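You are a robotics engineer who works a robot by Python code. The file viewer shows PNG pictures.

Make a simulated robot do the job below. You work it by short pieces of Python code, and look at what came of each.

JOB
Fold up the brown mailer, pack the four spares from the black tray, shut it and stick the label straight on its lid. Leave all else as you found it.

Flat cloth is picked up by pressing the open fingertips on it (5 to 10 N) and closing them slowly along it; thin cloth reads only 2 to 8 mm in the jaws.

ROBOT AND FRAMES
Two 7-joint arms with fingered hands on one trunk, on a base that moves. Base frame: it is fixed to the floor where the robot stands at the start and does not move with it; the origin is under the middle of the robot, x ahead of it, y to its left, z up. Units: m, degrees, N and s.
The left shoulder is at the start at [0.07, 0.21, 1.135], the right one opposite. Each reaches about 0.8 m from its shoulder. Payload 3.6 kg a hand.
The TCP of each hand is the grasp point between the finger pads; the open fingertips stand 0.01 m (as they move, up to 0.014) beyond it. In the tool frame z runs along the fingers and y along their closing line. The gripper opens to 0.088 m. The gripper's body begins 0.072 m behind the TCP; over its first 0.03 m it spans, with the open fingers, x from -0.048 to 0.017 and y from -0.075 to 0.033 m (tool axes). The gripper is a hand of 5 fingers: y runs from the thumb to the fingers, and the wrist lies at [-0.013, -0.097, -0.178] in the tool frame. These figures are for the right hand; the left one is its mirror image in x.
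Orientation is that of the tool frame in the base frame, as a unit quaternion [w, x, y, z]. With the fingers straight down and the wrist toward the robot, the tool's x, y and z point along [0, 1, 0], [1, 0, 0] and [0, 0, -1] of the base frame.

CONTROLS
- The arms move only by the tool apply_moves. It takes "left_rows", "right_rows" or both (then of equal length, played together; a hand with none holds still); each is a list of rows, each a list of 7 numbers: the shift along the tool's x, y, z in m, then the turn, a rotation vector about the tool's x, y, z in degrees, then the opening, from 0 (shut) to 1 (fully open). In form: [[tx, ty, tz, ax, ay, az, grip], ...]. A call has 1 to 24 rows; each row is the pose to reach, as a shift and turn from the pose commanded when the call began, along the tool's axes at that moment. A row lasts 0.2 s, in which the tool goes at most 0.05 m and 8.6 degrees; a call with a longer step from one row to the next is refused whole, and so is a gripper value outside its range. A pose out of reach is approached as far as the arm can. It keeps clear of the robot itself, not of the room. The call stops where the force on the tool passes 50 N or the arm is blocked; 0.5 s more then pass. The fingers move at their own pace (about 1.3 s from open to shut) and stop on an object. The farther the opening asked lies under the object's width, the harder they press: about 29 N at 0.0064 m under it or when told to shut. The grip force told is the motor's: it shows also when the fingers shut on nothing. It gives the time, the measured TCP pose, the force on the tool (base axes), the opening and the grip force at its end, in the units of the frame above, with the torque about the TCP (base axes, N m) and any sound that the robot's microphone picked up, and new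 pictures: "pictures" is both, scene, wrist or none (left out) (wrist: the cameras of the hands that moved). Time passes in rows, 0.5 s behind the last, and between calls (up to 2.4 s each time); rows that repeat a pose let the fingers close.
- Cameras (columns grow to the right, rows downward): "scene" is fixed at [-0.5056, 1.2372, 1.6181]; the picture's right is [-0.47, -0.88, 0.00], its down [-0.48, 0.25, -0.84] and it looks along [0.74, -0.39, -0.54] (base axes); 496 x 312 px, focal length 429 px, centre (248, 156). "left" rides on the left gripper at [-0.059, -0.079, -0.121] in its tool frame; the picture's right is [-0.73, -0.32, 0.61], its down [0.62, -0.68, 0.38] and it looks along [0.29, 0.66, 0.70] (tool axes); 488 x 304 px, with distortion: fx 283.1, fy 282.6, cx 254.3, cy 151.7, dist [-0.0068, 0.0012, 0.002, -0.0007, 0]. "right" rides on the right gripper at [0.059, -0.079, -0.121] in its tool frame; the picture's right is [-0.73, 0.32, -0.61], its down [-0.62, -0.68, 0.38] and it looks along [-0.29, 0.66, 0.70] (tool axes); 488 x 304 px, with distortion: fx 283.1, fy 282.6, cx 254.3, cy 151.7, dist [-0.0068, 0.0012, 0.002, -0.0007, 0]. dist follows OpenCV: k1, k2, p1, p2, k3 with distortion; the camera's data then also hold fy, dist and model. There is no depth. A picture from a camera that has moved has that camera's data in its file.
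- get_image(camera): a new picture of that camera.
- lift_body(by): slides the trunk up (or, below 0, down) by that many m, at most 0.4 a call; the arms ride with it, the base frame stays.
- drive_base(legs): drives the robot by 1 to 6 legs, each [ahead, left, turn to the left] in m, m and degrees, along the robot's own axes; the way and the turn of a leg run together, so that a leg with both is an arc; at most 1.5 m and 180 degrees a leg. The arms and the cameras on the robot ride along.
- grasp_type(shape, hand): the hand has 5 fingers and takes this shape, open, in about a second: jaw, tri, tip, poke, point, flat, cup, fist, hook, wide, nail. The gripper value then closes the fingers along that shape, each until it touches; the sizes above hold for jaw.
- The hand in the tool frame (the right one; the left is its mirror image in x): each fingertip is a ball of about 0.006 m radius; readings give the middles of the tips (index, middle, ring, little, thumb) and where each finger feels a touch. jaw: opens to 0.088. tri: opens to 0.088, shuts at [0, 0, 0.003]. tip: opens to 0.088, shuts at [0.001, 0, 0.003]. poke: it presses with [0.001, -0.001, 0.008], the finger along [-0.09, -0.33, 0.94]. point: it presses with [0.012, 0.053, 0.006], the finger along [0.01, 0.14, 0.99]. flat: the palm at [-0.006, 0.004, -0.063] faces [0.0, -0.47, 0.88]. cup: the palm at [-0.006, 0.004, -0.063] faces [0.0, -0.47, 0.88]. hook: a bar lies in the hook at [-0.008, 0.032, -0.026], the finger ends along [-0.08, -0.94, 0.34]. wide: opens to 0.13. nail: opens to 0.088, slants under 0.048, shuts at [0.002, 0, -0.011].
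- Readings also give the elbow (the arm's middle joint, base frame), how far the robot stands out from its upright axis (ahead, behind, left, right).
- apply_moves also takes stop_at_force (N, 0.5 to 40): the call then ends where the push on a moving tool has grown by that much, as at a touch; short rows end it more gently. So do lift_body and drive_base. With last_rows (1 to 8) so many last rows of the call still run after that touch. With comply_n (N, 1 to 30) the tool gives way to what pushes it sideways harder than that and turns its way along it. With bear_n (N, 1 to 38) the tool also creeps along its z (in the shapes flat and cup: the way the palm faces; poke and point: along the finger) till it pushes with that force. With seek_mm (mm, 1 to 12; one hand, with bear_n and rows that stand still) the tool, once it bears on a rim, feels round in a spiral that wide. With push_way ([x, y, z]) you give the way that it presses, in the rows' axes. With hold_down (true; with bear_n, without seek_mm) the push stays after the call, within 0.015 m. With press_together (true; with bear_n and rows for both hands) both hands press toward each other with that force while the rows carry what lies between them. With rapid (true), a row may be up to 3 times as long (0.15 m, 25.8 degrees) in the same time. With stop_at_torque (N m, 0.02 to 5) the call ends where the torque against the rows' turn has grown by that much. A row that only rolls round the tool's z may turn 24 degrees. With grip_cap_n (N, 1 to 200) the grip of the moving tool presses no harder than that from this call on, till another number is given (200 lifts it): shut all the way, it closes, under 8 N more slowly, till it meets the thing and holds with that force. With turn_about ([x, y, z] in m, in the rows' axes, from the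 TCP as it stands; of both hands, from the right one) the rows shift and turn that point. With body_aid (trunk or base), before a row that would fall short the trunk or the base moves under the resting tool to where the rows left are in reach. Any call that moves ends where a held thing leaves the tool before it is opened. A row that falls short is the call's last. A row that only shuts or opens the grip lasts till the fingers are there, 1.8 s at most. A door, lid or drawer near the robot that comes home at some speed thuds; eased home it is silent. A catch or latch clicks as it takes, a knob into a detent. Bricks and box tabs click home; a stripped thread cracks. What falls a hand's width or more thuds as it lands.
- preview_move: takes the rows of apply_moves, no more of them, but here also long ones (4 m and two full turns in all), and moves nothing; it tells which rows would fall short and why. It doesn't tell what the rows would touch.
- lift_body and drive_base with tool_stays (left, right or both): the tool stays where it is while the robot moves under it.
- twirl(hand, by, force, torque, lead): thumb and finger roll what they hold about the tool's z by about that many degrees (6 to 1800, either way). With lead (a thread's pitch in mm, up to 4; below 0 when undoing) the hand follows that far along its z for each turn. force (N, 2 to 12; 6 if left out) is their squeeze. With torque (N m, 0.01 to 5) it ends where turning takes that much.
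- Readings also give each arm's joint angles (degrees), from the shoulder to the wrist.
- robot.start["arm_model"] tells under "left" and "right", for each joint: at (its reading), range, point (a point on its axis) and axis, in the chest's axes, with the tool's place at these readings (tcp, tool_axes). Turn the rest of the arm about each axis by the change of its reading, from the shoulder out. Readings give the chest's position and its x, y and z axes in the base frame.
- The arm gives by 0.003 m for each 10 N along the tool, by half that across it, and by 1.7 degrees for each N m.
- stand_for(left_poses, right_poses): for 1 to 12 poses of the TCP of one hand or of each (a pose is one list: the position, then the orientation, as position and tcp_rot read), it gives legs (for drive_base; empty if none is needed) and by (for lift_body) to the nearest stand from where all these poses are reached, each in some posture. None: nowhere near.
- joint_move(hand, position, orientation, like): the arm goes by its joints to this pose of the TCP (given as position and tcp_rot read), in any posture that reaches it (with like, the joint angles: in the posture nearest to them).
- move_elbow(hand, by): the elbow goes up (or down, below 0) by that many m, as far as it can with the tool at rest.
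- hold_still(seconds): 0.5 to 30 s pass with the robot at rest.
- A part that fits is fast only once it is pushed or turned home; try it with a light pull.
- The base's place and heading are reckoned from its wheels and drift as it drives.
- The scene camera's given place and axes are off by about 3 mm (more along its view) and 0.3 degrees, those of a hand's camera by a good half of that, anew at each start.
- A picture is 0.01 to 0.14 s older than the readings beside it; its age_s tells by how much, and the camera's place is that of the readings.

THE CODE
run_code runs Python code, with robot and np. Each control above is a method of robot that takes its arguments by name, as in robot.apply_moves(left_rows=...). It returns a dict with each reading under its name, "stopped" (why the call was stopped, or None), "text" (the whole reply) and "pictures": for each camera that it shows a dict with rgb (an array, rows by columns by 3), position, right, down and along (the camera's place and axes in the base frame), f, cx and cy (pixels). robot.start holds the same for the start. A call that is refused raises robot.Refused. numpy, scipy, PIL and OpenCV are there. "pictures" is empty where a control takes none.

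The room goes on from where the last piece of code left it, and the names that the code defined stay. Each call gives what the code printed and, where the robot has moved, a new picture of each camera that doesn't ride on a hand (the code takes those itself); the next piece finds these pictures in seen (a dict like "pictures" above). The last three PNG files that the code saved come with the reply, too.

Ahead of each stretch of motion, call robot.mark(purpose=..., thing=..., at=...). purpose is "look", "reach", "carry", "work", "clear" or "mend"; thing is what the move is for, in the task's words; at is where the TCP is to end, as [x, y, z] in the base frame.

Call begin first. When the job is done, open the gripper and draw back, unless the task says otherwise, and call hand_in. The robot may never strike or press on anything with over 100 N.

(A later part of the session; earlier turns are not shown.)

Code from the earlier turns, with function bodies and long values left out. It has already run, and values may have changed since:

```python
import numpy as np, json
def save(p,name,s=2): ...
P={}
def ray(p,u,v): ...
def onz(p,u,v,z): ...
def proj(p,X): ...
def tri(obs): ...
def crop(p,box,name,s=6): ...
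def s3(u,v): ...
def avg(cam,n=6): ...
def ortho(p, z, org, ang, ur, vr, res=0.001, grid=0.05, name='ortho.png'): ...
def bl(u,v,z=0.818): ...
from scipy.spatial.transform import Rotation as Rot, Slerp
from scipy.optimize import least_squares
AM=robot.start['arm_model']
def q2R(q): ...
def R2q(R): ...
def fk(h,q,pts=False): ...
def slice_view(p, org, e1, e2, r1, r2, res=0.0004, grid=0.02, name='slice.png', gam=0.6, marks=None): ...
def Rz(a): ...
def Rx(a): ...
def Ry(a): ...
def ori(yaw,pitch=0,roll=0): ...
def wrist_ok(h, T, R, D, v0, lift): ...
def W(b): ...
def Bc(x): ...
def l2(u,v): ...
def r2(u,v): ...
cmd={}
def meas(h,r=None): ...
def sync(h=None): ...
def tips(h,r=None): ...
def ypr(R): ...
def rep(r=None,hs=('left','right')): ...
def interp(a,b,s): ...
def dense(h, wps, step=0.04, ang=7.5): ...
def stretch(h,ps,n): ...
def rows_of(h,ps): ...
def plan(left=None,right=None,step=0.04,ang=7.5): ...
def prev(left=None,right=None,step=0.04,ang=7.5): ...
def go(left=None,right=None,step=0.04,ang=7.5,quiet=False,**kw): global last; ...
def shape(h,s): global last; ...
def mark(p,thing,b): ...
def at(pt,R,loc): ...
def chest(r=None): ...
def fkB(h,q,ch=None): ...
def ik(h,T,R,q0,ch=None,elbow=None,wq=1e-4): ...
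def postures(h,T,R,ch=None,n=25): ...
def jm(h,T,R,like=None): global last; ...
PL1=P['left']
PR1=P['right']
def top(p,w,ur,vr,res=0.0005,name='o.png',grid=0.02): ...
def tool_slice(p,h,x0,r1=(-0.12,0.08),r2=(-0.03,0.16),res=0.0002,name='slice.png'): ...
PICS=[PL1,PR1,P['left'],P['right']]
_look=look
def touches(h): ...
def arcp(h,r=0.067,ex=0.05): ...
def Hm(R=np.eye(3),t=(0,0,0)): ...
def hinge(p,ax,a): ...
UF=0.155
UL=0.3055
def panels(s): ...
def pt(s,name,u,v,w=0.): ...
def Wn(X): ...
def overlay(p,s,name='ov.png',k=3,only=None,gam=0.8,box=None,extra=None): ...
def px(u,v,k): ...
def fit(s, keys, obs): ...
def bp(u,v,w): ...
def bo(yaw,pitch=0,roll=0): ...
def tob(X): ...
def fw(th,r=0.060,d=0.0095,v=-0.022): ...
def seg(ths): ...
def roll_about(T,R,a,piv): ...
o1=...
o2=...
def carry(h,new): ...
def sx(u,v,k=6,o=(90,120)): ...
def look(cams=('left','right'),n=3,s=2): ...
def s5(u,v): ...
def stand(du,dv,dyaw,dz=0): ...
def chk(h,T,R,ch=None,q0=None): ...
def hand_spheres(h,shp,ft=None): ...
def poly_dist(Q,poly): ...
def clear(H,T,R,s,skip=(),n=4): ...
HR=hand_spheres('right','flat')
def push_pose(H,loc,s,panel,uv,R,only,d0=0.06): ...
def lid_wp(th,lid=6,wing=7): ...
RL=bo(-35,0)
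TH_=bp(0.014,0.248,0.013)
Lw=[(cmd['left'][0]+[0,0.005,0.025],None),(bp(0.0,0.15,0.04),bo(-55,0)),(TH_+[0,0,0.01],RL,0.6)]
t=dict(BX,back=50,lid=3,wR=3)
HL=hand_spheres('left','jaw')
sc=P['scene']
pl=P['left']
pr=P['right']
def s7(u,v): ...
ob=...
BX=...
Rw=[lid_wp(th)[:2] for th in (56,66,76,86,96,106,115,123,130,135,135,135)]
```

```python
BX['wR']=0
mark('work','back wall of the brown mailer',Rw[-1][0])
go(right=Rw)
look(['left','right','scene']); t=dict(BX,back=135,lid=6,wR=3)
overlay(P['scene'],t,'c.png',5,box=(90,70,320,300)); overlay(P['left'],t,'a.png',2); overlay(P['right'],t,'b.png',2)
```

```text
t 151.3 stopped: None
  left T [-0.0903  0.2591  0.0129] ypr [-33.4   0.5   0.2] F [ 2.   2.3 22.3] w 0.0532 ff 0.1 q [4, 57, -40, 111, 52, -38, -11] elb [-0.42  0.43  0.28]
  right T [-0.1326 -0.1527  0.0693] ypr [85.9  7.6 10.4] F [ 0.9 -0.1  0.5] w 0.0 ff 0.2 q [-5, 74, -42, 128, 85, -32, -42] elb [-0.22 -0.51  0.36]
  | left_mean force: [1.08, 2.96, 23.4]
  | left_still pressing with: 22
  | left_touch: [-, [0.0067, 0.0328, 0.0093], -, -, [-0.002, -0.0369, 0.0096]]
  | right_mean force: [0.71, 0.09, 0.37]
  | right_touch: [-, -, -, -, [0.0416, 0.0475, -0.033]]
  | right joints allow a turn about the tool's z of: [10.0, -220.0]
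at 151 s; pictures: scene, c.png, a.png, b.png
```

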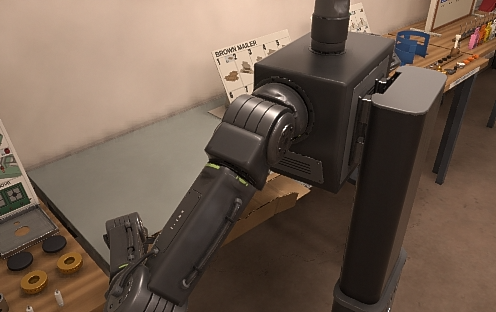

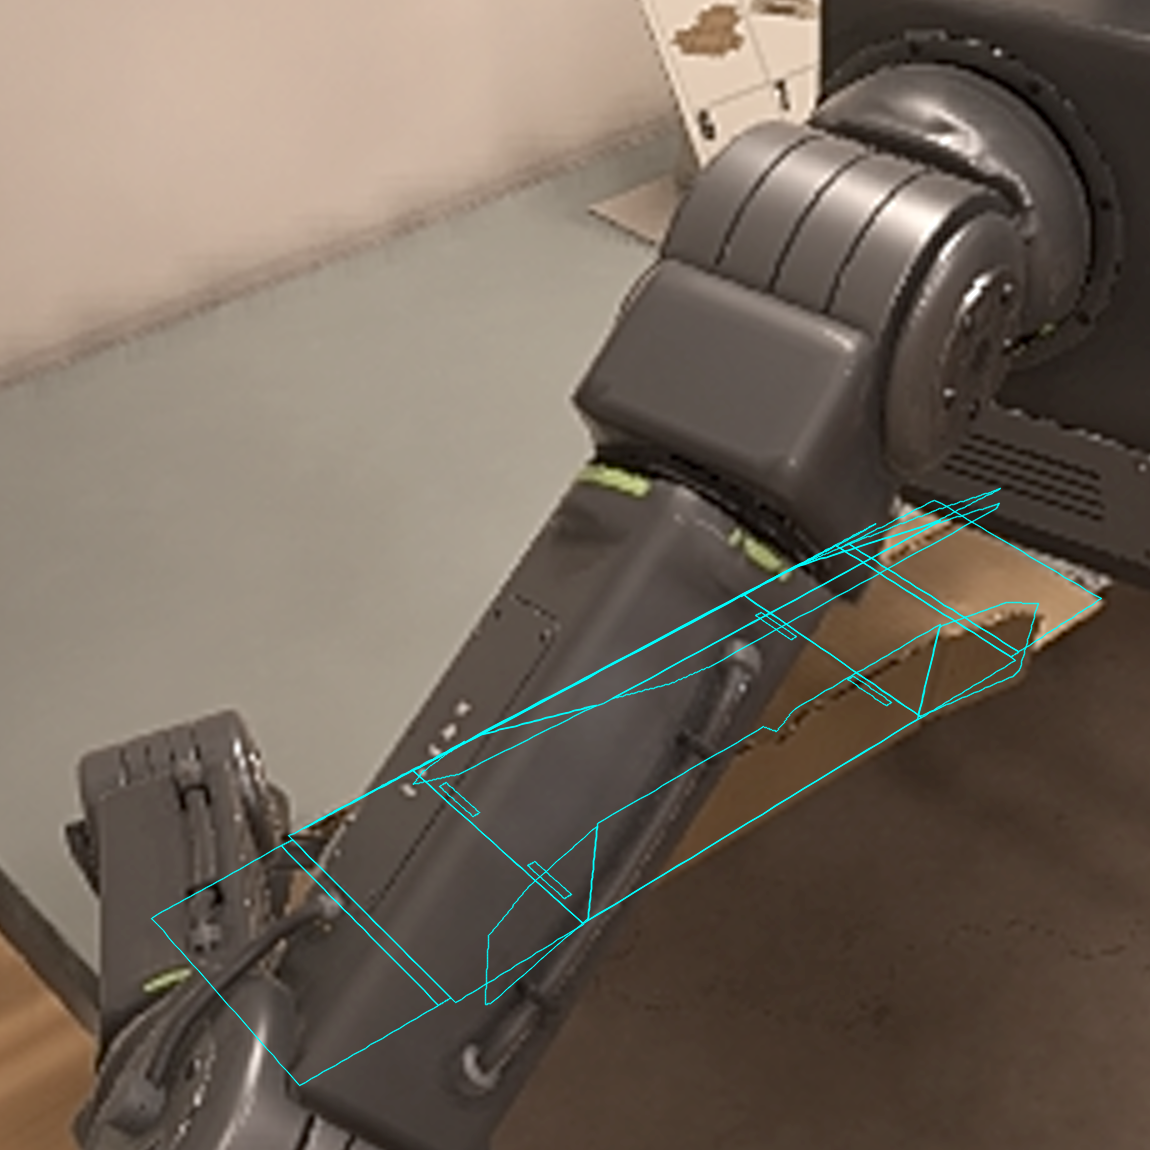

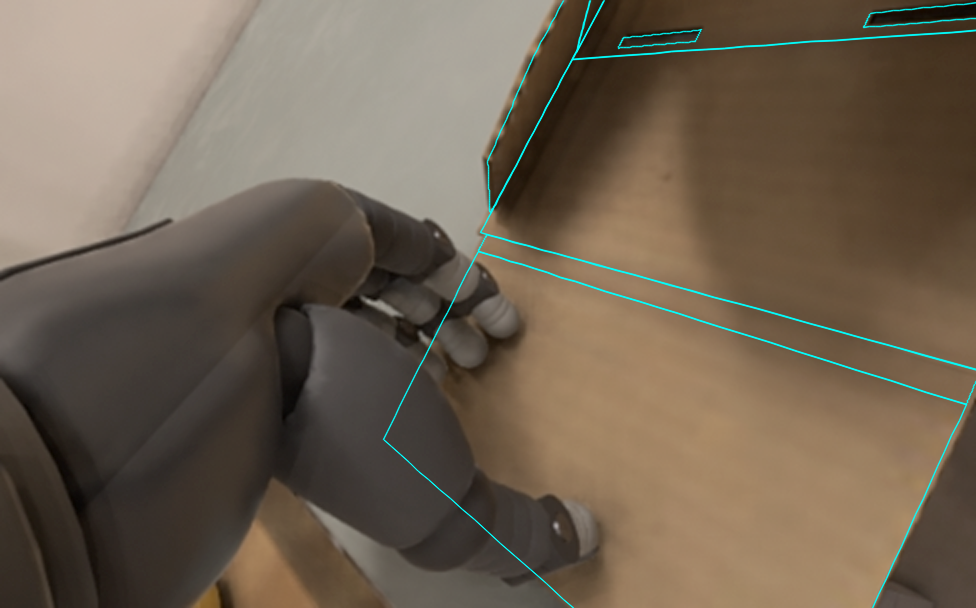

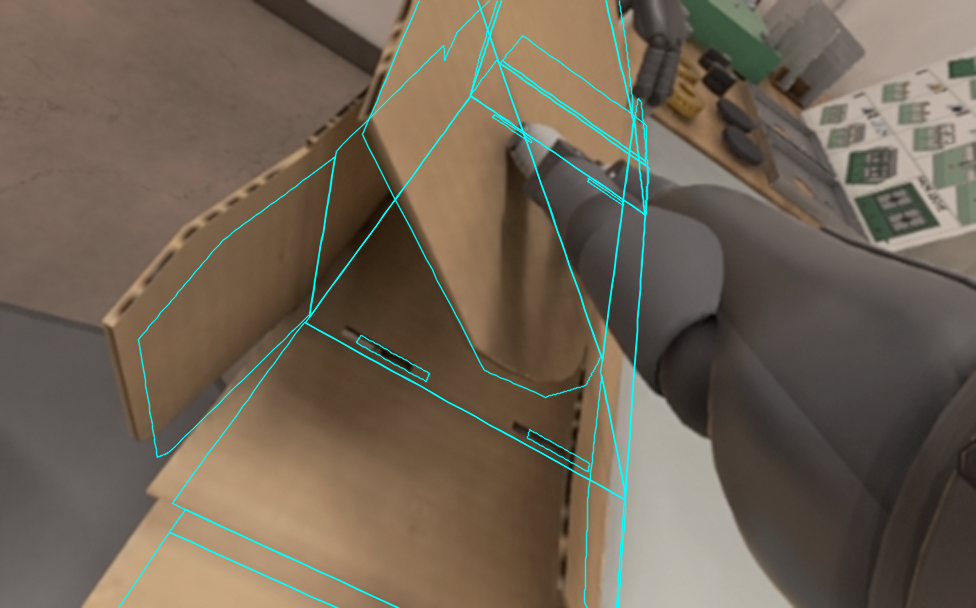

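```python
Rw=[lid_wp(a,b,4)[:2] for a,b in ((139,8),(141,12),(143,16),(143,19),(143,19),(143,19))]
go(right=Rw)
look(['left','right']); PA=dict(P); t=dict(BX,back=143,lid=19,wR=3)
overlay(P['right'],t,'b.png',2)
Rw=[lid_wp(a,b,2)[:2] for a,b in ((138,12),(128,10),(116,9),(104,8),(92,8),(80,8),(70,6),(62,5),(62,5))]
mark('clear','lid of the brown mailer',Rw[-1][0])
go(right=Rw)
look(['left','scene']); t=dict(BX,back=72,lid=6,wR=2)
overlay(P['scene'],t,'c.png',5,box=(90,70,320,300)); overlay(P['left'],t,'a.png',2)
```

```text
t 153.2 stopped: None
  left T [-0.0903  0.2591  0.0127] ypr [-33.7   0.5   0.3] F [ 1.9  2.2 22.7] w 0.0522 ff 0.0 q [4, 57, -40, 111, 52, -38, -11] elb [-0.42  0.43  0.28]
  right T [-0.1518 -0.1518  0.0505] ypr [85.3  6.5 11.9] F [3.  0.3 3.2] w 0.0 ff 0.0 q [-7, 72, -44, 127, 81, -31, -40] elb [-0.22 -0.5   0.35]
  | left_mean force: [0.71, 2.86, 22.73]
  | left_still pressing with: 22
  | left_touch: [-, [0.0078, 0.0316, 0.0097], -, -, [-0.0038, -0.0368, 0.0091]]
  | right_mean force: [2.93, 0.27, 2.88]
  | right_touch: [[0.0114, 0.0813, -0.018], [-0.0071, 0.0891, -0.0113], -, -, -]
  | right joints allow a turn about the tool's z of: [90.0, -220.0]
t 156.7 stopped: None
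  left T [-0.0899  0.2597  0.0127] ypr [-33.7   0.4   0.4] F [ 1.6  2.9 22.3] w 0.0534 ff 0.2 q [4, 57, -40, 111, 52, -38, -11] elb [-0.42  0.43  0.28]
  right T [ 0.0743 -0.1474  0.0917] ypr [84.8 21.9  0.9] F [ 0.7  0.2 -0.4] w 0.0 ff 0.1 q [15, 56, -33, 94, 114, -51, -76] elb [-0.17 -0.45  0.29]
  | left_still pressing with: 22
  | left_touch: [-, [0.0073, 0.032, 0.0109], -, -, [-0.0042, -0.0387, 0.0097]]
  | right joints allow a turn about the tool's z of: [30.0, -130.0]
at 157 s; pictures: scene, scene.png, c.png, a.png
```

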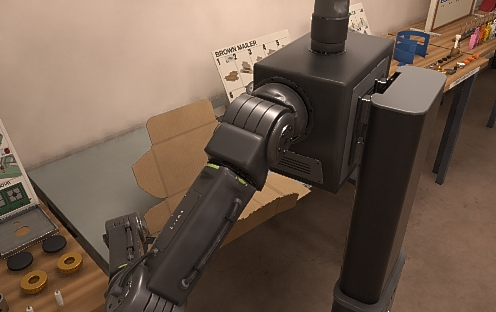

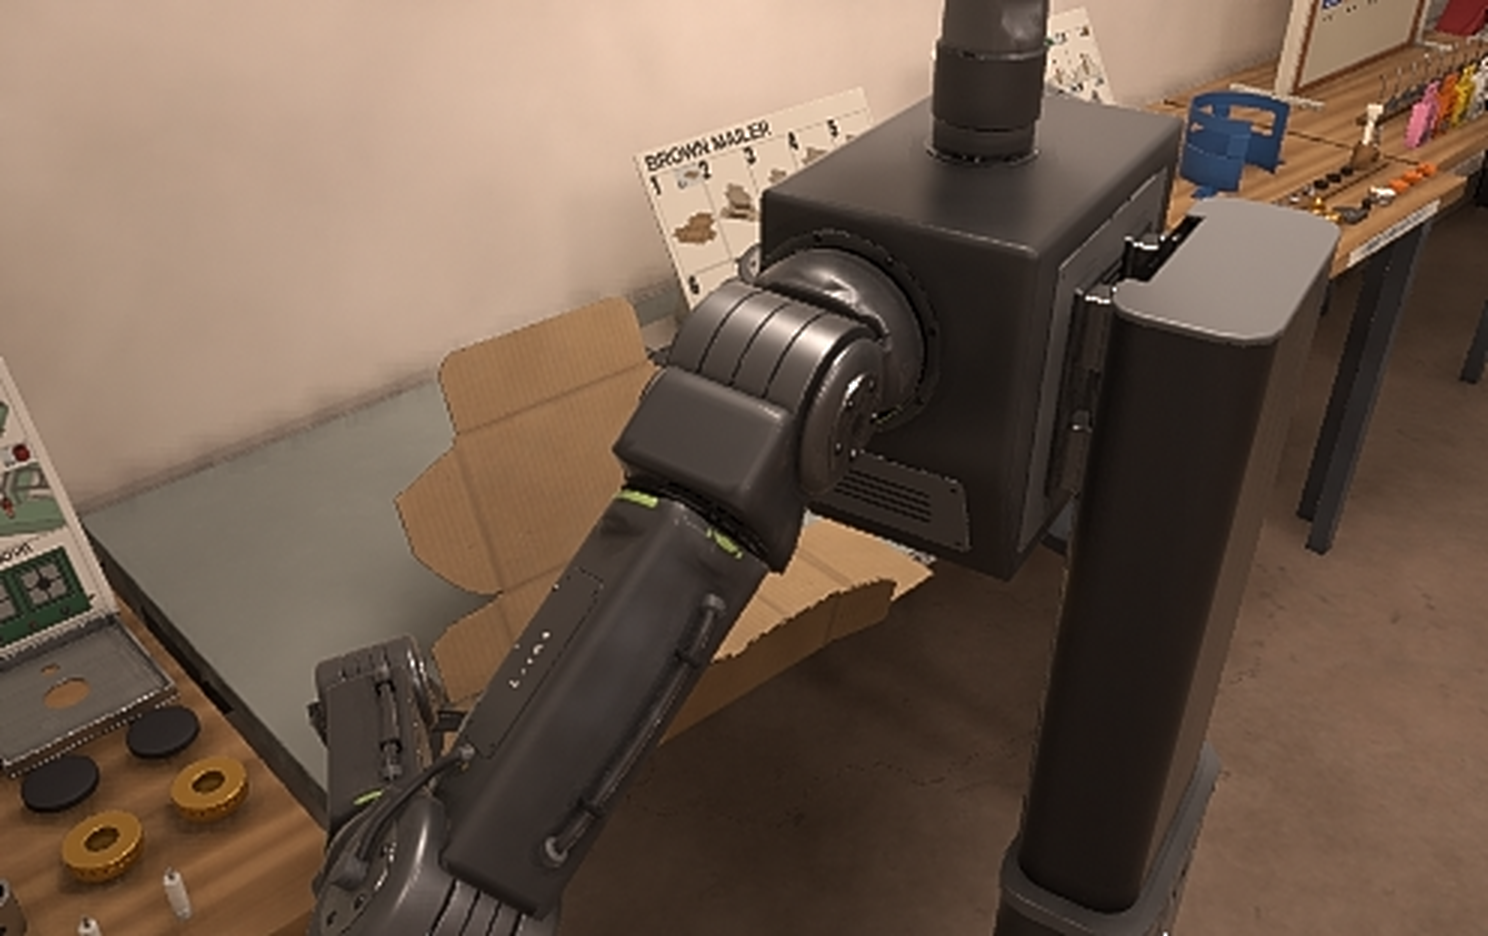

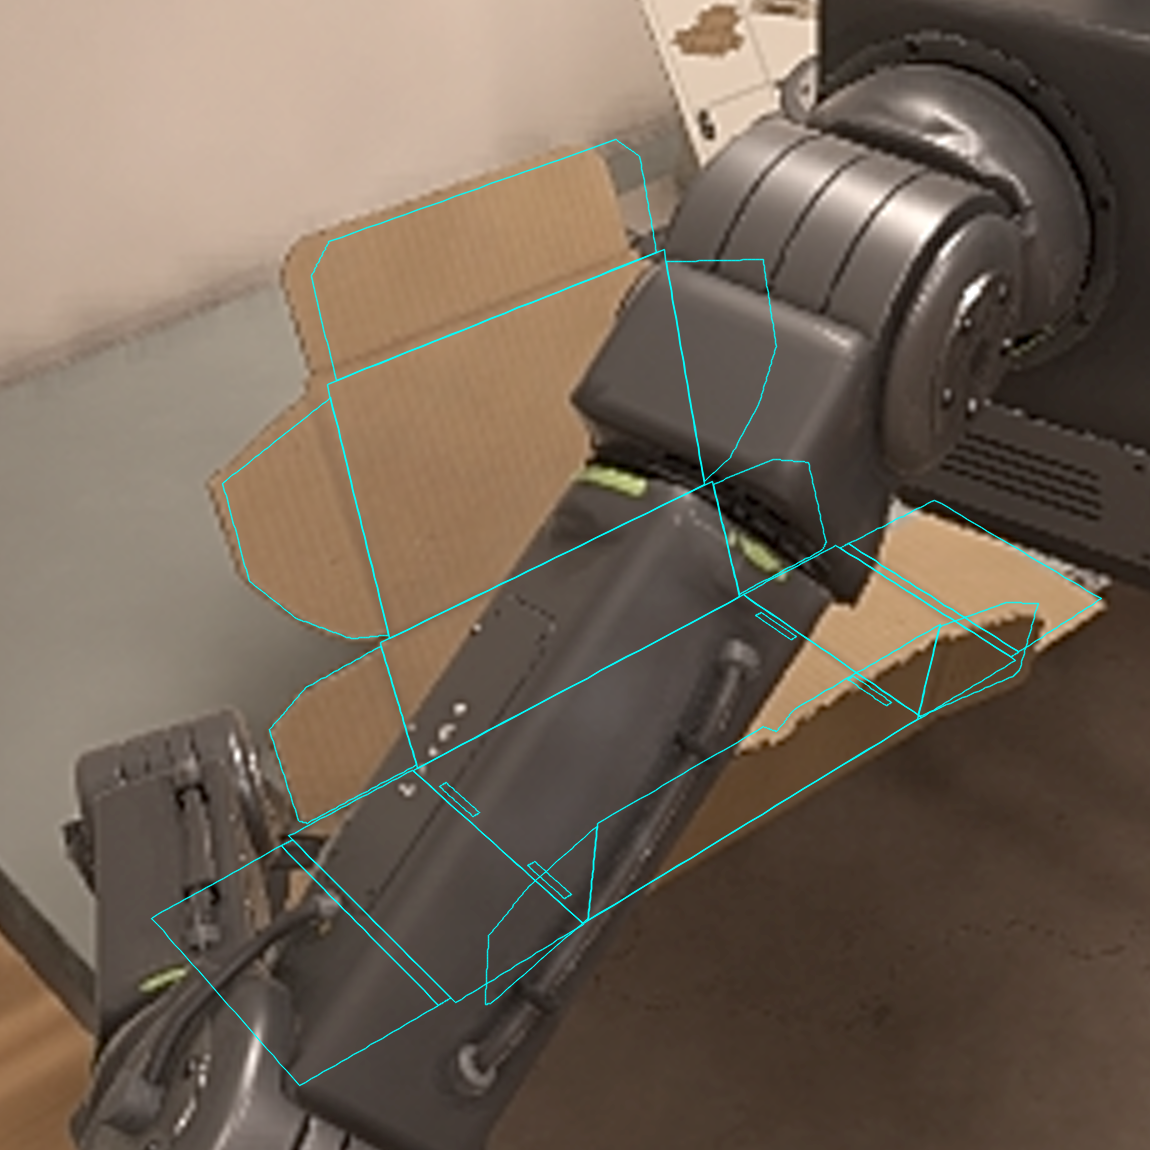

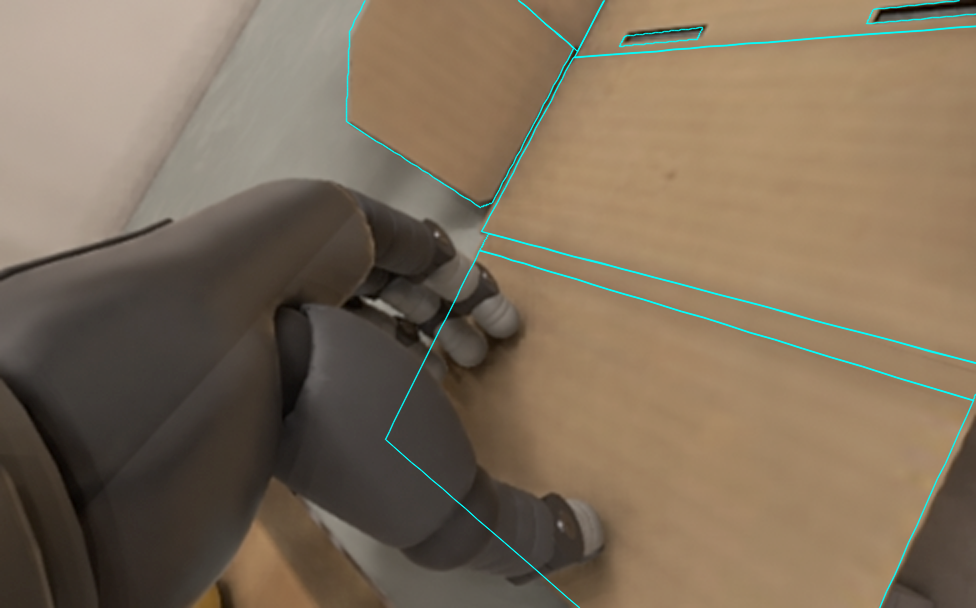

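```python
BX.update(back=72,lid=0,wR=0,front=76,u=-0.1105,yaw=-2.8,efL=-6,efR=-10)
MID=np.array([-0.009,0.088,-0.0145])
def inner_wp(h,b,u,yaw,pitch,H,r=0.262,extra={}):
    sg,n=(1,'R') if h=='right' else (-1,'L'); R=bo(sg*yaw,pitch); s=dict(BX,**{'i'+n:b},**extra)
    T,c=push_pose(H,MID*[sg,1,1],s,'i'+n,(u,-sg*r),R,('i'+n,)); return T,R,c,s
IP=[(0,-0.058,45,12),(8,-0.057,45,12),(17,-0.052,48,12),(28,-0.042,55,11),(40,-0.03,63,10),(54,-0.018,72,8),(68,-0.008,80,6),(82,0,86,4),(96,0,90,3),(112,0,90,2),(128,0,90,2),(144,0,90,2),(158,0,90,2),(170,0,90,2),(179,0,90,2)]
q=None
for a in IP:
    T,R,c,s=inner_wp('right',*a,HR); print(a[0],tob(T+R@MID).round(3),c[2:],clear(HR,T,R,s,skip=('iR',),n=2)); q=chk('right',T,R,None,q)
RL=bo(-90,0); TH_=bp(-0.008,-0.118,0.013); chk('left',TH_,RL,None,[30,25,-60,90,60,-55,-30])
```

```text
0 [-0.058 -0.262 -0.026] ('f1_0.6', [-0.075, -0.279, -0.009]) [(-0.0316, 'table', 'f2_1.0'), (0.0492, 'sR', 'f0_1.0', [-0.078, -0.256, -0.024])]
right [-40, 70, -55, 106, 81, 41, -45] 0.0 [-0.3  -0.52  0.36]
8 [-0.057 -0.265 -0.015] ('f1_0.6', [-0.074, -0.281, -0.01]) [(-0.0208, 'table', 'f2_1.0'), (0.0488, 'sR', 'f0_1.0', [-0.077, -0.258, -0.018])]
right [-42, 72, -55, 109, 82, 42, -46] 0.0 [-0.3  -0.52  0.37]
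17 [-0.052 -0.266 -0.001] ('f1_0.6', [-0.068, -0.285, -0.009]) [(-0.007, 'table', 'f2_1.0'), (0.0495, 'sR', 'f0_1.0', [-0.073, -0.261, -0.009])]
right [-42, 76, -55, 111, 81, 42, -44] 0.0 [-0.28 -0.53  0.38]
28 [-0.042 -0.266  0.012] ('f0_0.6', [-0.073, -0.286, -0.008]) [(0.006, 'table', 'f2_1.0'), (0.053, 'sR', 'f0_1.0', [-0.063, -0.265, -0.003])]
right [-40, 83, -54, 113, 77, 37, -41] 0.0 [-0.26 -0.53  0.41]
40 [-0.03  -0.258  0.03 ] ('f0_0.8', [-0.056, -0.283, -0.01]) [(0.0243, 'table', 'f2_1.0'), (0.0526, 'sR', 'f1_1.0', [-0.03, -0.264, 0.006])]
right [-38, 89, -52, 116, 71, 32, -36] 0.0 [-0.23 -0.53  0.43]
54 [-0.018 -0.246  0.046] ('f1_1.0', [-0.018, -0.263, -0.009]) [(0.0407, 'table', 'f2_1.0'), (0.0517, 'sR', 'f1_1.0', [-0.018, -0.26, 0.018])]
right [-37, 95, -47, 119, 62, 24, -27] 0.0 [-0.21 -0.52  0.46]
68 [-0.008 -0.235  0.056] ('f1_1.0', [-0.008, -0.263, -0.009]) [(0.0506, 'table', 'f1_1.0'), (0.0519, 'sR', 'f1_1.0', [-0.008, -0.258, 0.025])]
right [-44, 99, -34, 120, 49, 18, -14] 0.0 [-0.19 -0.52  0.47]
82 [ 0.    -0.222  0.062] ('f1_1.0', [0.0, -0.263, -0.009]) [(0.0522, 'sR', 'f1_1.0', [0.0, -0.255, 0.031]), (0.0572, 'table', 'f1_1.0')]
right [-53, 105, -22, 121, 45, 16, -9] 0.0 [-0.16 -0.5   0.49]
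96 [ 0.    -0.207  0.065] ('f1_1.0', [0.0, -0.263, -0.009]) [(0.0523, 'sR', 'f1_1.0', [0.0, -0.251, 0.037]), (0.0579, 'oR', 'f1_1.0', [0.0, -0.206, 0.063])]
right [-58, 109, -16, 122, 45, 14, -7] 0.0 [-0.14 -0.49  0.49]
112 [ 0.    -0.19   0.065] ('f1_1.0', [0.0, -0.263, -0.009]) [(0.0519, 'sR', 'f2_1.0', [0.018, -0.252, 0.035]), (0.0568, 'oR', 'f1_1.0', [0.0, -0.189, 0.063])]
right [-60, 107, -11, 125, 45, 8, -7] 0.0 [-0.14 -0.5   0.48]
128 [-0.    -0.174  0.059] ('f1_1.0', [0.0, -0.263, -0.009]) [(0.0491, 'sR', 'f2_1.0', [0.018, -0.244, 0.039]), (0.0514, 'oR', 'f1_1.0', [0.0, -0.173, 0.057])]
right [-65, 99, -1, 126, -50, 4, 85] 0.0041 [-0.17 -0.51  0.46]
144 [ 0.   -0.16  0.05] ('f1_1.0', [0.0, -0.263, -0.009]) [(0.0419, 'oR', 'f1_1.0', [0.0, -0.159, 0.048]), (0.0449, 'table', 'f1_1.0')]
right [-65, 98, 0, 127, -71, 4, 105] 0.022 [-0.18 -0.51  0.46]
158 [ 0.    -0.151  0.039] ('f1_1.0', [0.0, -0.263, -0.009]) [(0.0309, 'oR', 'f1_1.0', [0.0, -0.15, 0.037]), (0.0339, 'table', 'f1_1.0')]
right [-65, 96, 0, 127, -79, 4, 112] 0.0386 [-0.19 -0.52  0.45]
170 [-0.    -0.145  0.028] ('f1_1.0', [0.0, -0.263, -0.009]) [(0.0199, 'oR', 'f1_1.0', [0.0, -0.144, 0.026]), (0.0229, 'table', 'f1_1.0')]
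right [-65, 94, 0, 127, -82, 5, 113] 0.0529 [-0.2  -0.52  0.45]
179 [-0.    -0.142  0.019] ('f1_1.0', [0.0, -0.263, -0.009]) [(0.0111, 'oR', 'f1_1.0', [0.0, -0.141, 0.017]), (0.0141, 'table', 'f1_1.0')]
right [-31, 65, -20, 120, -103, 33, 121] 0.0 [-0.28 -0.51  0.33]
left [29, 11, -76, 96, 51, -61, -35] 0.0 [-0.26  0.24  0.2 ]
at 157 s; pictures: none, as the robot has not moved
```

```python
def best(h,T,R,ch):
    sg=1 if h=='left' else -1; rg=np.array(AM[h]['range']); out=[]
    for q0 in ([30,30,-60,90,60*sg,-50,-20*sg],[-20,25,-55,110,-50*sg,-55,50*sg],[40,50,-80,90,60*sg,-30,-20*sg],[10,60,-40,100,100*sg,-40,-70*sg]):
        q,e,el=ik(h,np.array(T),R,q0,ch,wq=3e-4)
        if e<0.003: out.append((min((q-rg[:,0]).min(),(rg[:,1]-q).min(),85-q[1]),q))
    if not out: return 'none'
    m,q=max(out,key=lambda x:x[0]); return '%d %s'%(m,q.round().astype(int).tolist())
def mir(T,R):
    t=tob(T); Rb=Rz(-BX['yaw'])@R; M=np.diag([1,-1,1.]); return bp(t[0],-t[1],t[2]),Rz(BX['yaw'])@M@Rb@np.diag([-1,1,1.])
K=[('right',)+inner_wp('right',*IP[i],HR)[:2] for i in (0,7,14)]+[('left',TH_,RL)]
K+=[('left' if h=='right' else 'right',)+mir(T,R) for h,T,R in K]
for u,v,yaw,w in ((-0.46,0.0,0,0.465),(-0.46,0.0,0,0.55),(-0.50,0.0,0,0.50)):
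    ch=(np.array([u,v,w]),Rz(yaw)); print(u,v,yaw,w)
    for h,T,R in K: print('  ',h,best(h,T,R,ch))
```

```text
-0.46 0.0 0 0.465
   right 13 [-30, 71, -43, 104, 56, 17, -21]
   right 13 [-18, 54, -4, 107, 90, -68, -79]
   right 21 [20, 64, -62, 105, -87, 41, 110]
   left 34 [45, 17, -88, 94, 57, -46, -18]
   left 23 [-43, 46, 2, 95, 115, -35, -100]
   left 17 [3, 67, -30, 95, 108, -61, -92]
   left 25 [14, 59, -46, 97, 96, -56, -83]
   right 31 [40, 11, -82, 89, 50, -50, -14]
-0.46 0.0 0 0.55
   right 26 [-12, 59, -62, 81, 42, 24, -8]
   right 20 [10, 65, -54, 91, -67, 42, 84]
   right 31 [18, 53, -64, 87, -82, 38, 95]
   left 34 [39, 12, -90, 76, 61, -36, -32]
   left 38 [-27, 38, -7, 71, 120, -40, -117]
   left 24 [16, 61, -52, 79, 115, -54, -105]
   left 32 [21, 51, -61, 78, 104, -48, -97]
   right 28 [32, 5, -79, 70, 52, -41, -30]
-0.5 0.0 0 0.5
   right 18 [-11, 66, -58, 94, 48, 16, -10]
   right 18 [17, 67, -53, 94, -69, 47, 92]
   right 29 [25, 55, -63, 91, -83, 44, 102]
   left 35 [45, 13, -87, 79, 67, -42, -32]
   left 37 [-28, 46, -9, 83, 117, -35, -103]
   left 22 [25, 63, -54, 81, 114, -59, -99]
   left 30 [35, 55, -74, 81, -69, 49, 87]
   right 27 [34, 5, -71, 74, 53, -50, -33]
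at 157 s; pictures: none, as the robot has not moved
```

```python
mark('clear','brown mailer',(-0.03,-0.36,0.08))
T,R=cmd['right']
go(left=[(cmd['left'][0]+[0,0,0.02],None),(bp(-0.025,0.17,0.04),bo(-55,0),1.0)],right=[(T+[0.0,-0.11,0],R),((-0.02,-0.36,0.07),ori(68,14))],quiet=True)
last=robot.lift_body(by=0.085)
c,Rc=chest(); th=np.degrees(np.arctan2(Rc[1,0],Rc[0,0])); d=np.array([-0.455,0.003,0])-c; tw=Rz(-th/2).T@(Rz(th).T@d)
print(c,th,tw)
last=robot.drive_base(legs=[[float(tw[0]),float(tw[1]),float(-th-1)]]); sync(); rep(); print(chest())
look(['left','right','scene'])
overlay(P['scene'],BX,'c.png',5,box=(90,70,320,300)); overlay(P['left'],BX,'a.png',2); overlay(P['right'],BX,'b.png',2)
```

```text
[-0.4145907  -0.04055167  0.5511    ] 13.614668373585891 [-0.0349622  0.0480344 -0.5511   ]
t 162.9 stopped: None
  left T [-0.1216  0.1475  0.1226] ypr [-73.   -0.2   0.1] F [-0.1 -0.2 -0.1] w 0.0831 ff 0.1 q [9, 57, -48, 120, 60, -46, -28] elb [-0.33  0.46  0.37]
  right T [-0.1589 -0.4053  0.1548] ypr [53.1 14.2 -0. ] F [ 0.7 -0.9  0.2] w 0.0 ff 0.0 q [-55, 67, 22, 100, 133, -44, -97] elb [-0.48 -0.49  0.46]
(array([-0.45540877,  0.00236378,  0.5505    ]), array([[ 0.99962131,  0.02541143,  0.00167423],
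       [-0.02541143,  0.99962131, -0.00174556],
       [-0.0017    ,  0.0017    ,  1.        ]]))
at 163 s; pictures: scene, c.png, a.png, b.png
```

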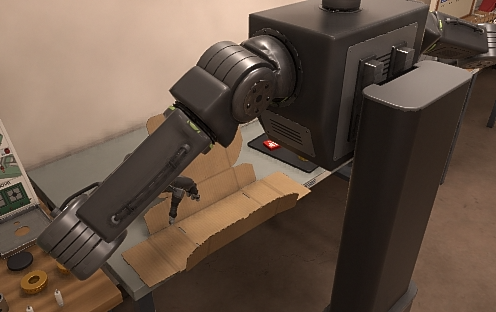

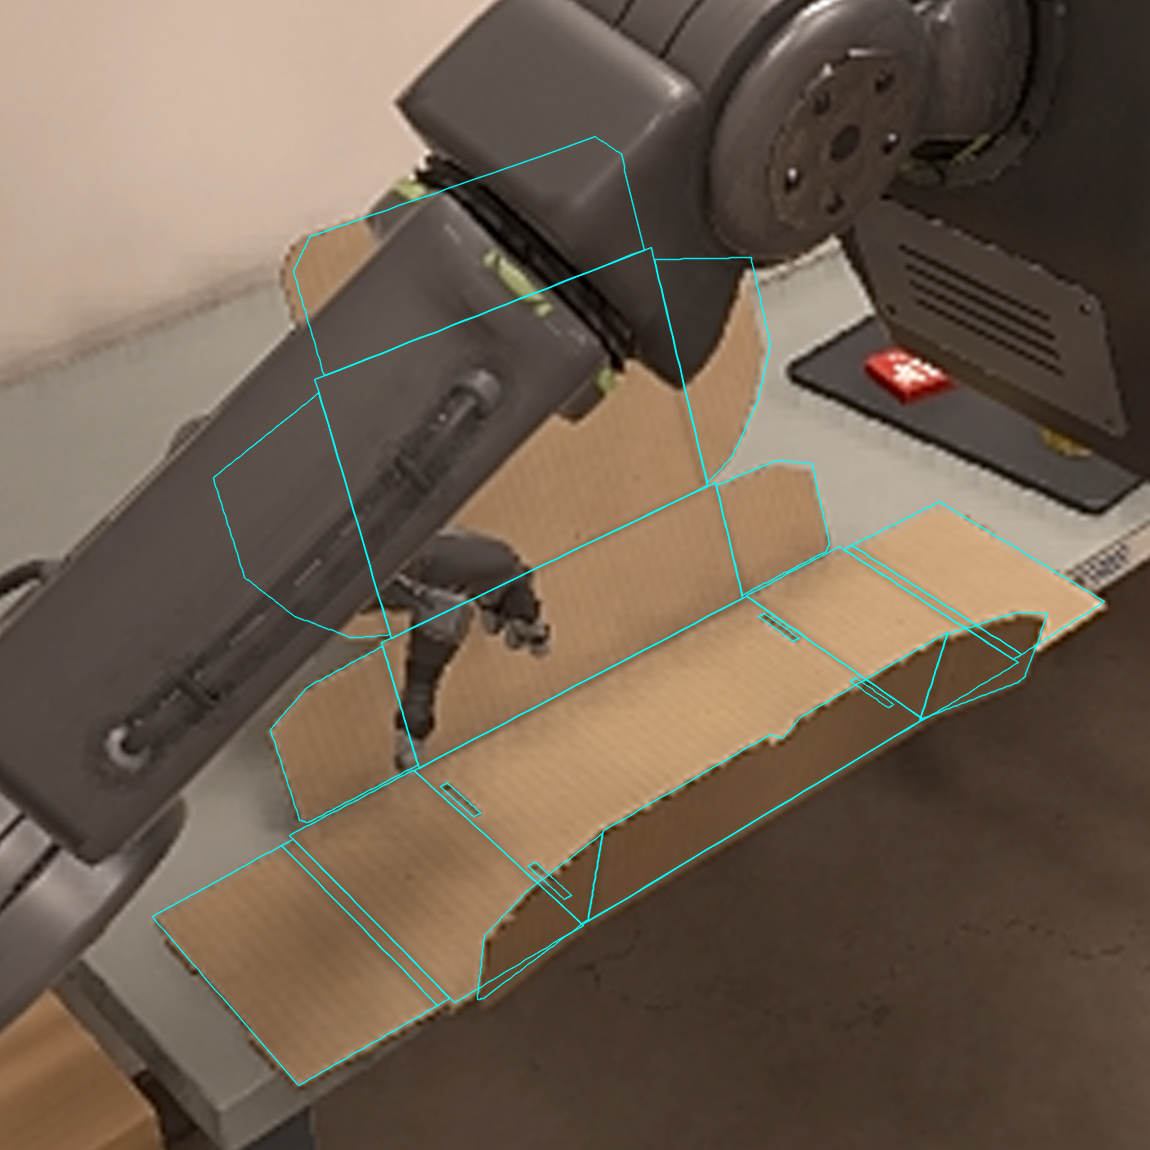

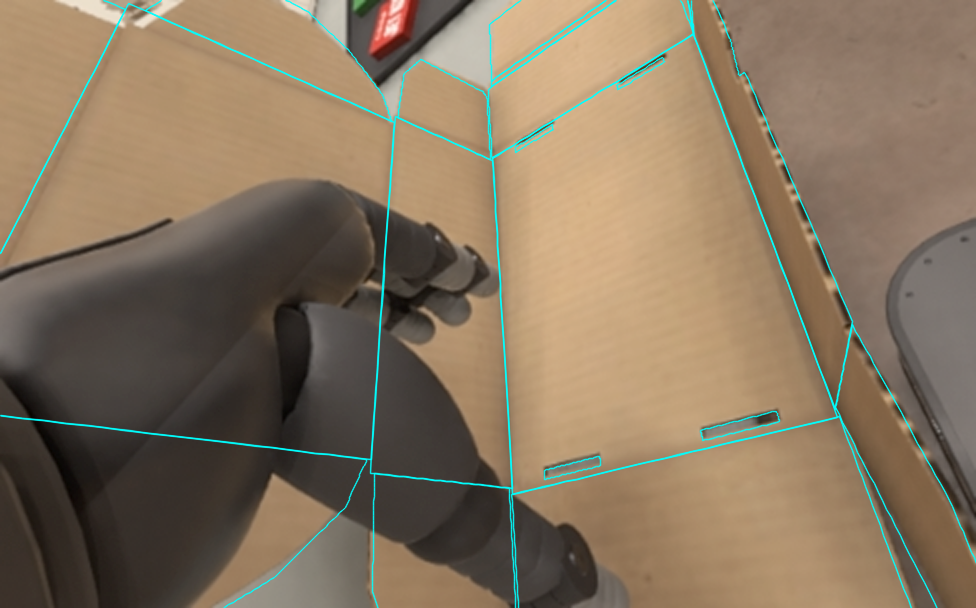

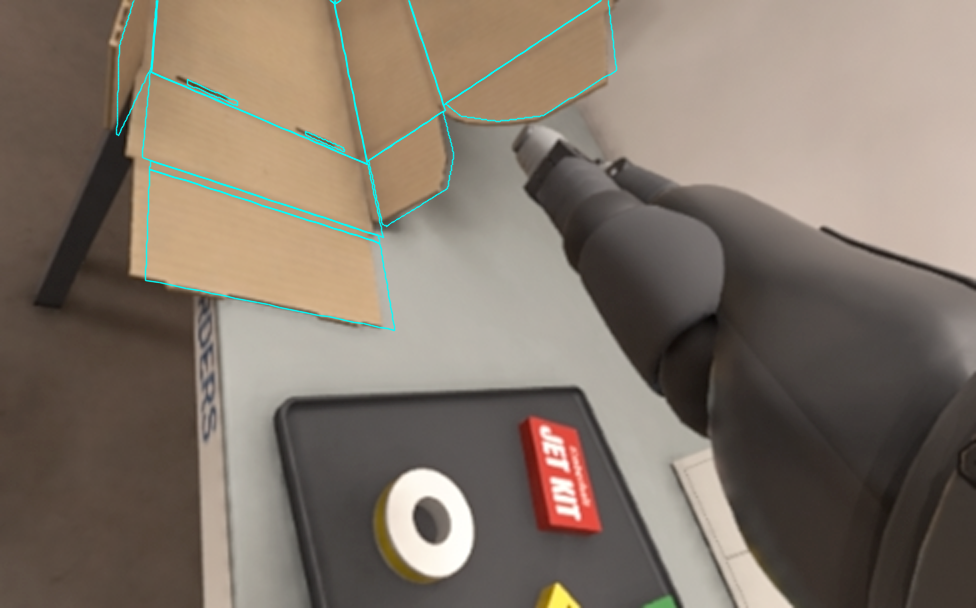

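```python
def getpic(cam,t):
    c=[p for p in PICS if p.get('cam')==cam and abs(p.get('t',-9)-t)<0.06]; return c[-1]
print([(p.get('cam'),p.get('t')) for p in PICS])
save(P['right'],'b.png',3)
save(getpic('right',141.8),'c.png',2)
```

```text
[(None, None), (None, None), (None, None), (None, None), ('right', 33.7), ('right', 37.2), ('left', 39.1), ('right', 39.1), ('right', 42.2), ('right', 52.6), ('left', 59.6), ('right', 59.6), ('left', 63.4), ('right', 63.4), ('left', 66.7), ('right', 66.7), ('left', 71.5), ('right', 71.5), ('left', 74.6), ('right', 74.6), ('left', 76.7), ('right', 76.7), ('left', 76.7), ('scene', 76.7), ('left', 83.0), ('left', 86.1), ('right', 86.1), ('scene', 86.1), ('right', 102.2), ('scene', 102.2), ('left', 110.8), ('right', 110.8), ('right', 113.0), ('scene', 113.0), ('left', 113.0), ('left', 115.1), ('right', 115.1), ('scene', 115.1), ('left', 117.1), ('left', 119.0), ('scene', 119.0), ('left', 124.8), ('right', 124.8), ('scene', 124.8), ('left', 128.3), ('right', 128.3), ('scene', 128.3), ('left', 130.4), ('right', 130.4), ('scene', 130.4), ('left', 135.8), ('scene', 135.8), ('left', 138.6), ('right', 138.6), ('scene', 138.6), ('left', 141.8), ('right', 141.8), ('scene', 141.8), ('left', 148.0), ('right', 148.0), ('scene', 148.0), ('left', 151.3), ('right', 151.3), ('scene', 151.3), ('left', 153.2), ('right', 153.2), ('left', 156.7), ('scene', 156.7), ('left', 162.9), ('right', 162.9), ('scene', 162.9)]
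at 163 s; pictures: b.png, c.png
```

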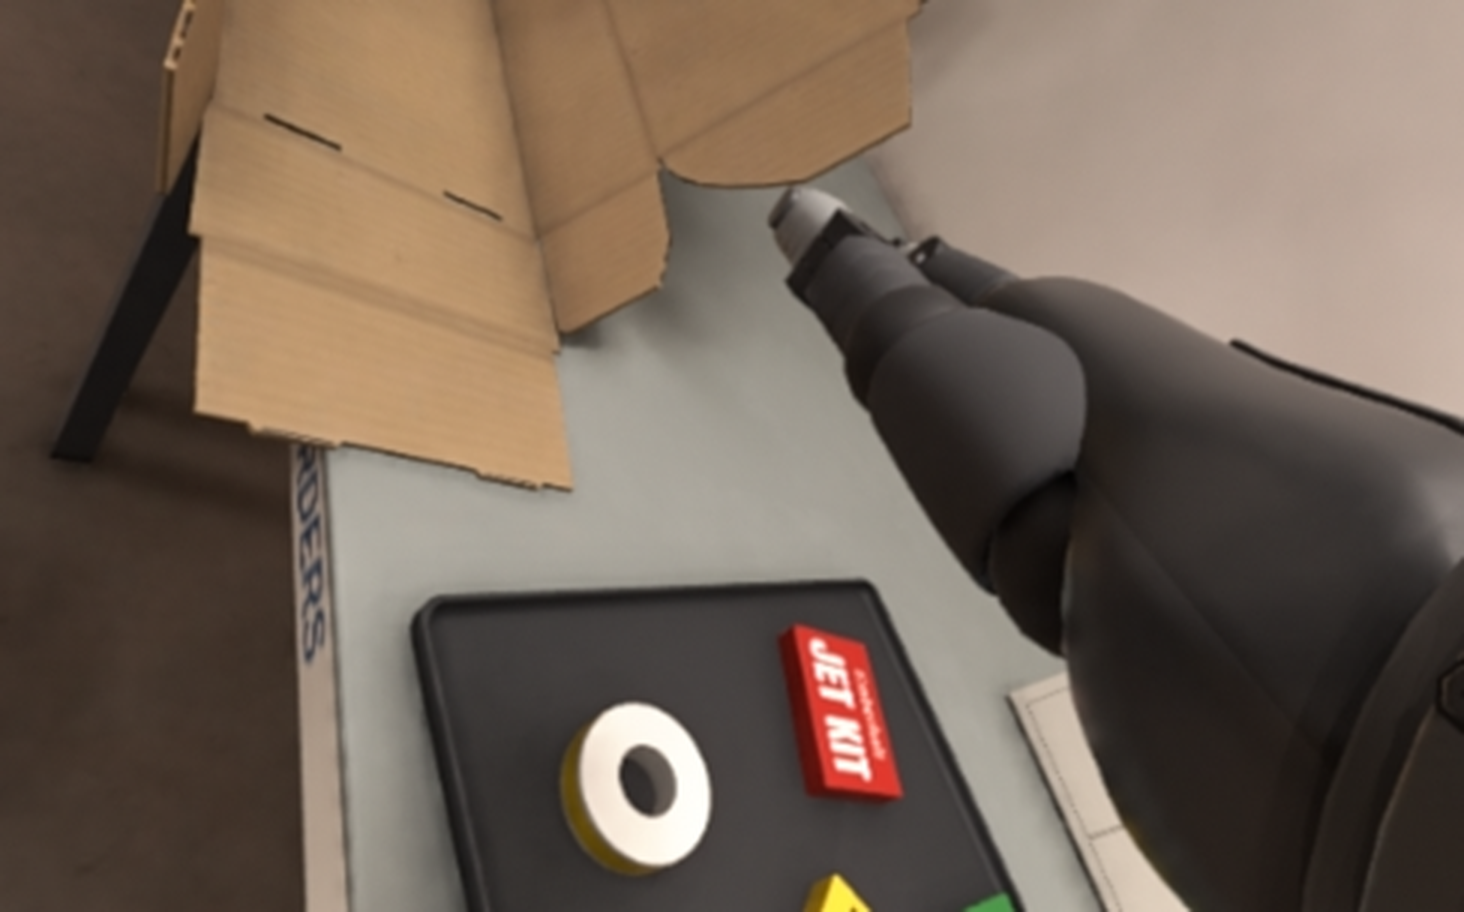

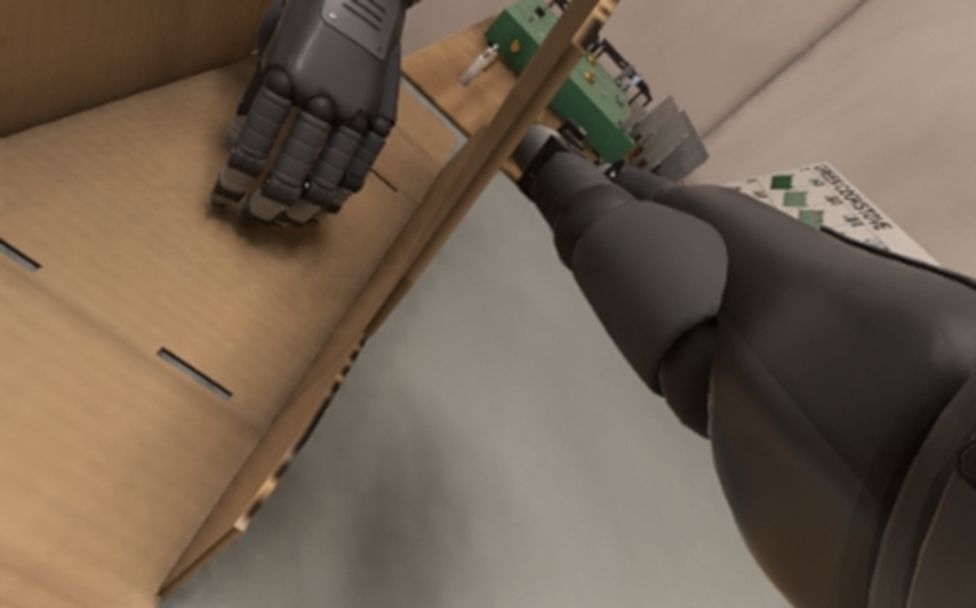

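```python
def corr(p,x):
    q=dict(p); C=np.stack([p['right'],p['down'],p['along']],1); C2=C@Rot.from_rotvec(np.radians(x[3:6])).as_matrix()
    q['position']=p['position']+C@(np.array(x[:3])*0.001); q['right'],q['down'],q['along']=C2.T; return q
L110,R110=getpic('left',110.8),getpic('right',110.8); L138,R141=getpic('left',138.6),getpic('right',141.8); L162,R162=getpic('left',162.9),getpic('right',162.9)
OBS=[(0,'l',PL1,px(538,247,2),(0.057,-0.1145)),(0,'l',PL1,px(588,223,2),(0.025,-0.1145)),(0,'l',PL1,px(683,177,2),(-0.025,-0.1145)),(0,'l',PL1,px(751,144,2),(-0.057,-0.1145)),(0,'l',PL1,px(502,64,2),(0.072,-0.2815)),
(0,'r',PR1,px(465,111,2),(-0.057,0.1145)),(0,'r',PR1,px(489,114,2),(-0.025,0.1145)),(0,'r',PR1,px(451,252,2),(-UF,0.0105)),(0,'r',PR1,px(477,285,2),(-UF,-0.0105)),(0,'r',PR1,px(636,411,2),(-0.079,-0.118)),(0,'r',PR1,px(669,561,2),(-0.138,-0.191)),(0,'r',PR1,px(323,10,2),(-0.138,0.191))]
OBS+=[(1,'l',o[0],o[1],o[3]) for o in o1]+[(1,'r',o[0],o[1],o[3]) for o in o2]
OBS+=[(2,'l',L138,px(420,180,2),(0.057,-0.1145)),(2,'l',L138,px(470,156,2),(0.025,-0.1145)),(2,'l',L138,px(574,103,2),(-0.025,-0.1145)),(2,'l',L138,px(656,63,2),(-0.057,-0.1145)),
(2,'r',R141,px(161,351,2),(0.025,-0.1145)),(2,'r',R141,px(231,395,2),(0.057,-0.1145)),(2,'r',R141,px(40,266,2),(-0.025,-0.1145)),(2,'r',R141,px(396,190,2),(0.057,0.1145))]
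OBS+=[(3,'l',L162,px(545,472,2),(0.057,0.1145)),(3,'l',L162,px(600,460,2),(0.025,0.1145)),(3,'l',L162,px(702,432,2),(-0.025,0.1145)),(3,'l',L162,px(778,414,2),(-0.057,0.1145)),(3,'l',L162,px(517,146,2),(0.057,-0.1145)),(3,'l',L162,px(664,56,2),(-0.057,-0.1145)),
(3,'r',R162,px(266,118,3),(-0.057,-0.1145)),(3,'r',R162,px(340,149,3),(-0.025,-0.1145)),(3,'r',R162,px(445,194,3),(0.025,-0.1145)),(3,'r',R162,px(501,218,3),(0.057,-0.1145)),(3,'r',R162,px(197,410,3),(-0.072,-0.2815)),(3,'r',R162,px(572,487,3),(0.072,-0.2815)),(3,'r',R162,px(191,232,3),(-0.078,-0.1985))]
def f(x):
    e=[]
    for k,c,p,uv,q in OBS:
        ps=x[13+3*k:16+3*k]; X=np.array([ps[0]*0.001,ps[1]*0.001,x[12]*0.001])+Rz(ps[2])@np.array([q[0],q[1],0])
        e+=list(proj(corr(p,x[:6] if c=='l' else x[6:12]),Wn(X))[0]-uv)
    return np.concatenate([e,x[:3]/2,x[3:6]/0.25,x[6:9]/2,x[9:12]/0.25,[(x[12]-3)/0.7]])
x0=np.array([0]*12+[3,0,0,0,13,4,15.4,-100,12,1.4,-110,15,-2.8],float)
r=least_squares(f,x0,loss='soft_l1'); print(r.x.round(2)); print(np.abs(f(x0)).mean(),np.abs(r.fun).mean()); print(r.fun[:-13].reshape(-1,2).round(1).tolist())
```

```text
[ 3.1900e+00 -1.9800e+00 -8.9000e-01  7.0000e-02  2.0000e-02 -2.0000e-02
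  2.0100e+00  2.1400e+00 -4.9800e+00 -1.0000e-01  2.0000e-02  1.0000e-01
  2.9300e+00 -2.4400e+00 -3.2100e+00 -1.2000e-01  1.3320e+01  8.1000e-01
  1.5260e+01 -1.0418e+02  1.0300e+01  1.0600e+00 -1.1602e+02  1.3130e+01
 -3.2200e+00]
1.6994484983943572 0.6869456762606041
[[-1.1, -0.2], [-0.2, -0.9], [-1.0, -0.7], [-0.3, -1.2], [-1.2, 0.4], [-0.5, 0.9], [0.4, 0.7], [0.5, -0.5], [-2.7, -1.1], [-1.7, -3.5], [-0.6, 1.3], [-1.2, -1.4], [-0.3, -0.2], [1.5, 0.6], [-1.1, 1.3], [0.7, -0.5], [-0.4, -0.4], [0.1, 0.4], [-0.3, 0.2], [0.3, 0.0], [0.0, 0.3], [1.8, 0.5], [0.4, -1.5], [-0.7, 0.8], [1.2, -0.6], [0.5, 0.3], [0.4, -0.0], [0.3, -0.7], [0.8, 0.6], [-0.6, 1.2], [0.3, 0.2], [-0.2, -0.2], [0.2, -1.0], [0.1, 0.5], [0.4, 0.2], [0.1, 0.5], [1.2, 0.5], [-0.3, -0.6], [0.5, 0.1], [0.1, 0.1], [0.8, 0.5], [-0.9, 0.4], [1.3, 1.1], [0.8, -1.2]]
at 163 s; pictures: none, as the robot has not moved
```

```python
CX={'left':r.x[:6].copy(),'right':r.x[6:12].copy()}
def look(cams=('left','right'),n=3,s=2):
    _look(cams,n,s)
    for c in cams:
        if c in CX: P[c]=corr(P[c],CX[c])
        P[c]['cam']=c; P[c]['t']=last['t']; P[c]['r']={k:v for k,v in last.items() if k!='pictures'}; PICS.append(P[c])
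BX.update(u=-0.116,v=0.013,yaw=-3.2)
look(('left','right','scene'))
overlay(P['scene'],BX,'ov_s.png',k=5,box=(90,70,320,300))
overlay(P['left'],BX,'ov_l.png',k=2)
overlay(P['right'],BX,'ov_r.png',k=2)
rep()
```

```text
t 162.9 stopped: None
  left T [-0.1216  0.1475  0.1226] ypr [-73.   -0.2   0.1] F [-0.1 -0.2 -0.1] w 0.0831 ff 0.1 q [9, 57, -48, 120, 60, -46, -28] elb [-0.33  0.46  0.37]
  right T [-0.1589 -0.4053  0.1548] ypr [53.1 14.2 -0. ] F [ 0.7 -0.9  0.2] w 0.0 ff 0.0 q [-55, 67, 22, 100, 133, -44, -97] elb [-0.48 -0.49  0.46]
at 163 s; pictures: ov_s.png, ov_l.png, ov_r.png
```

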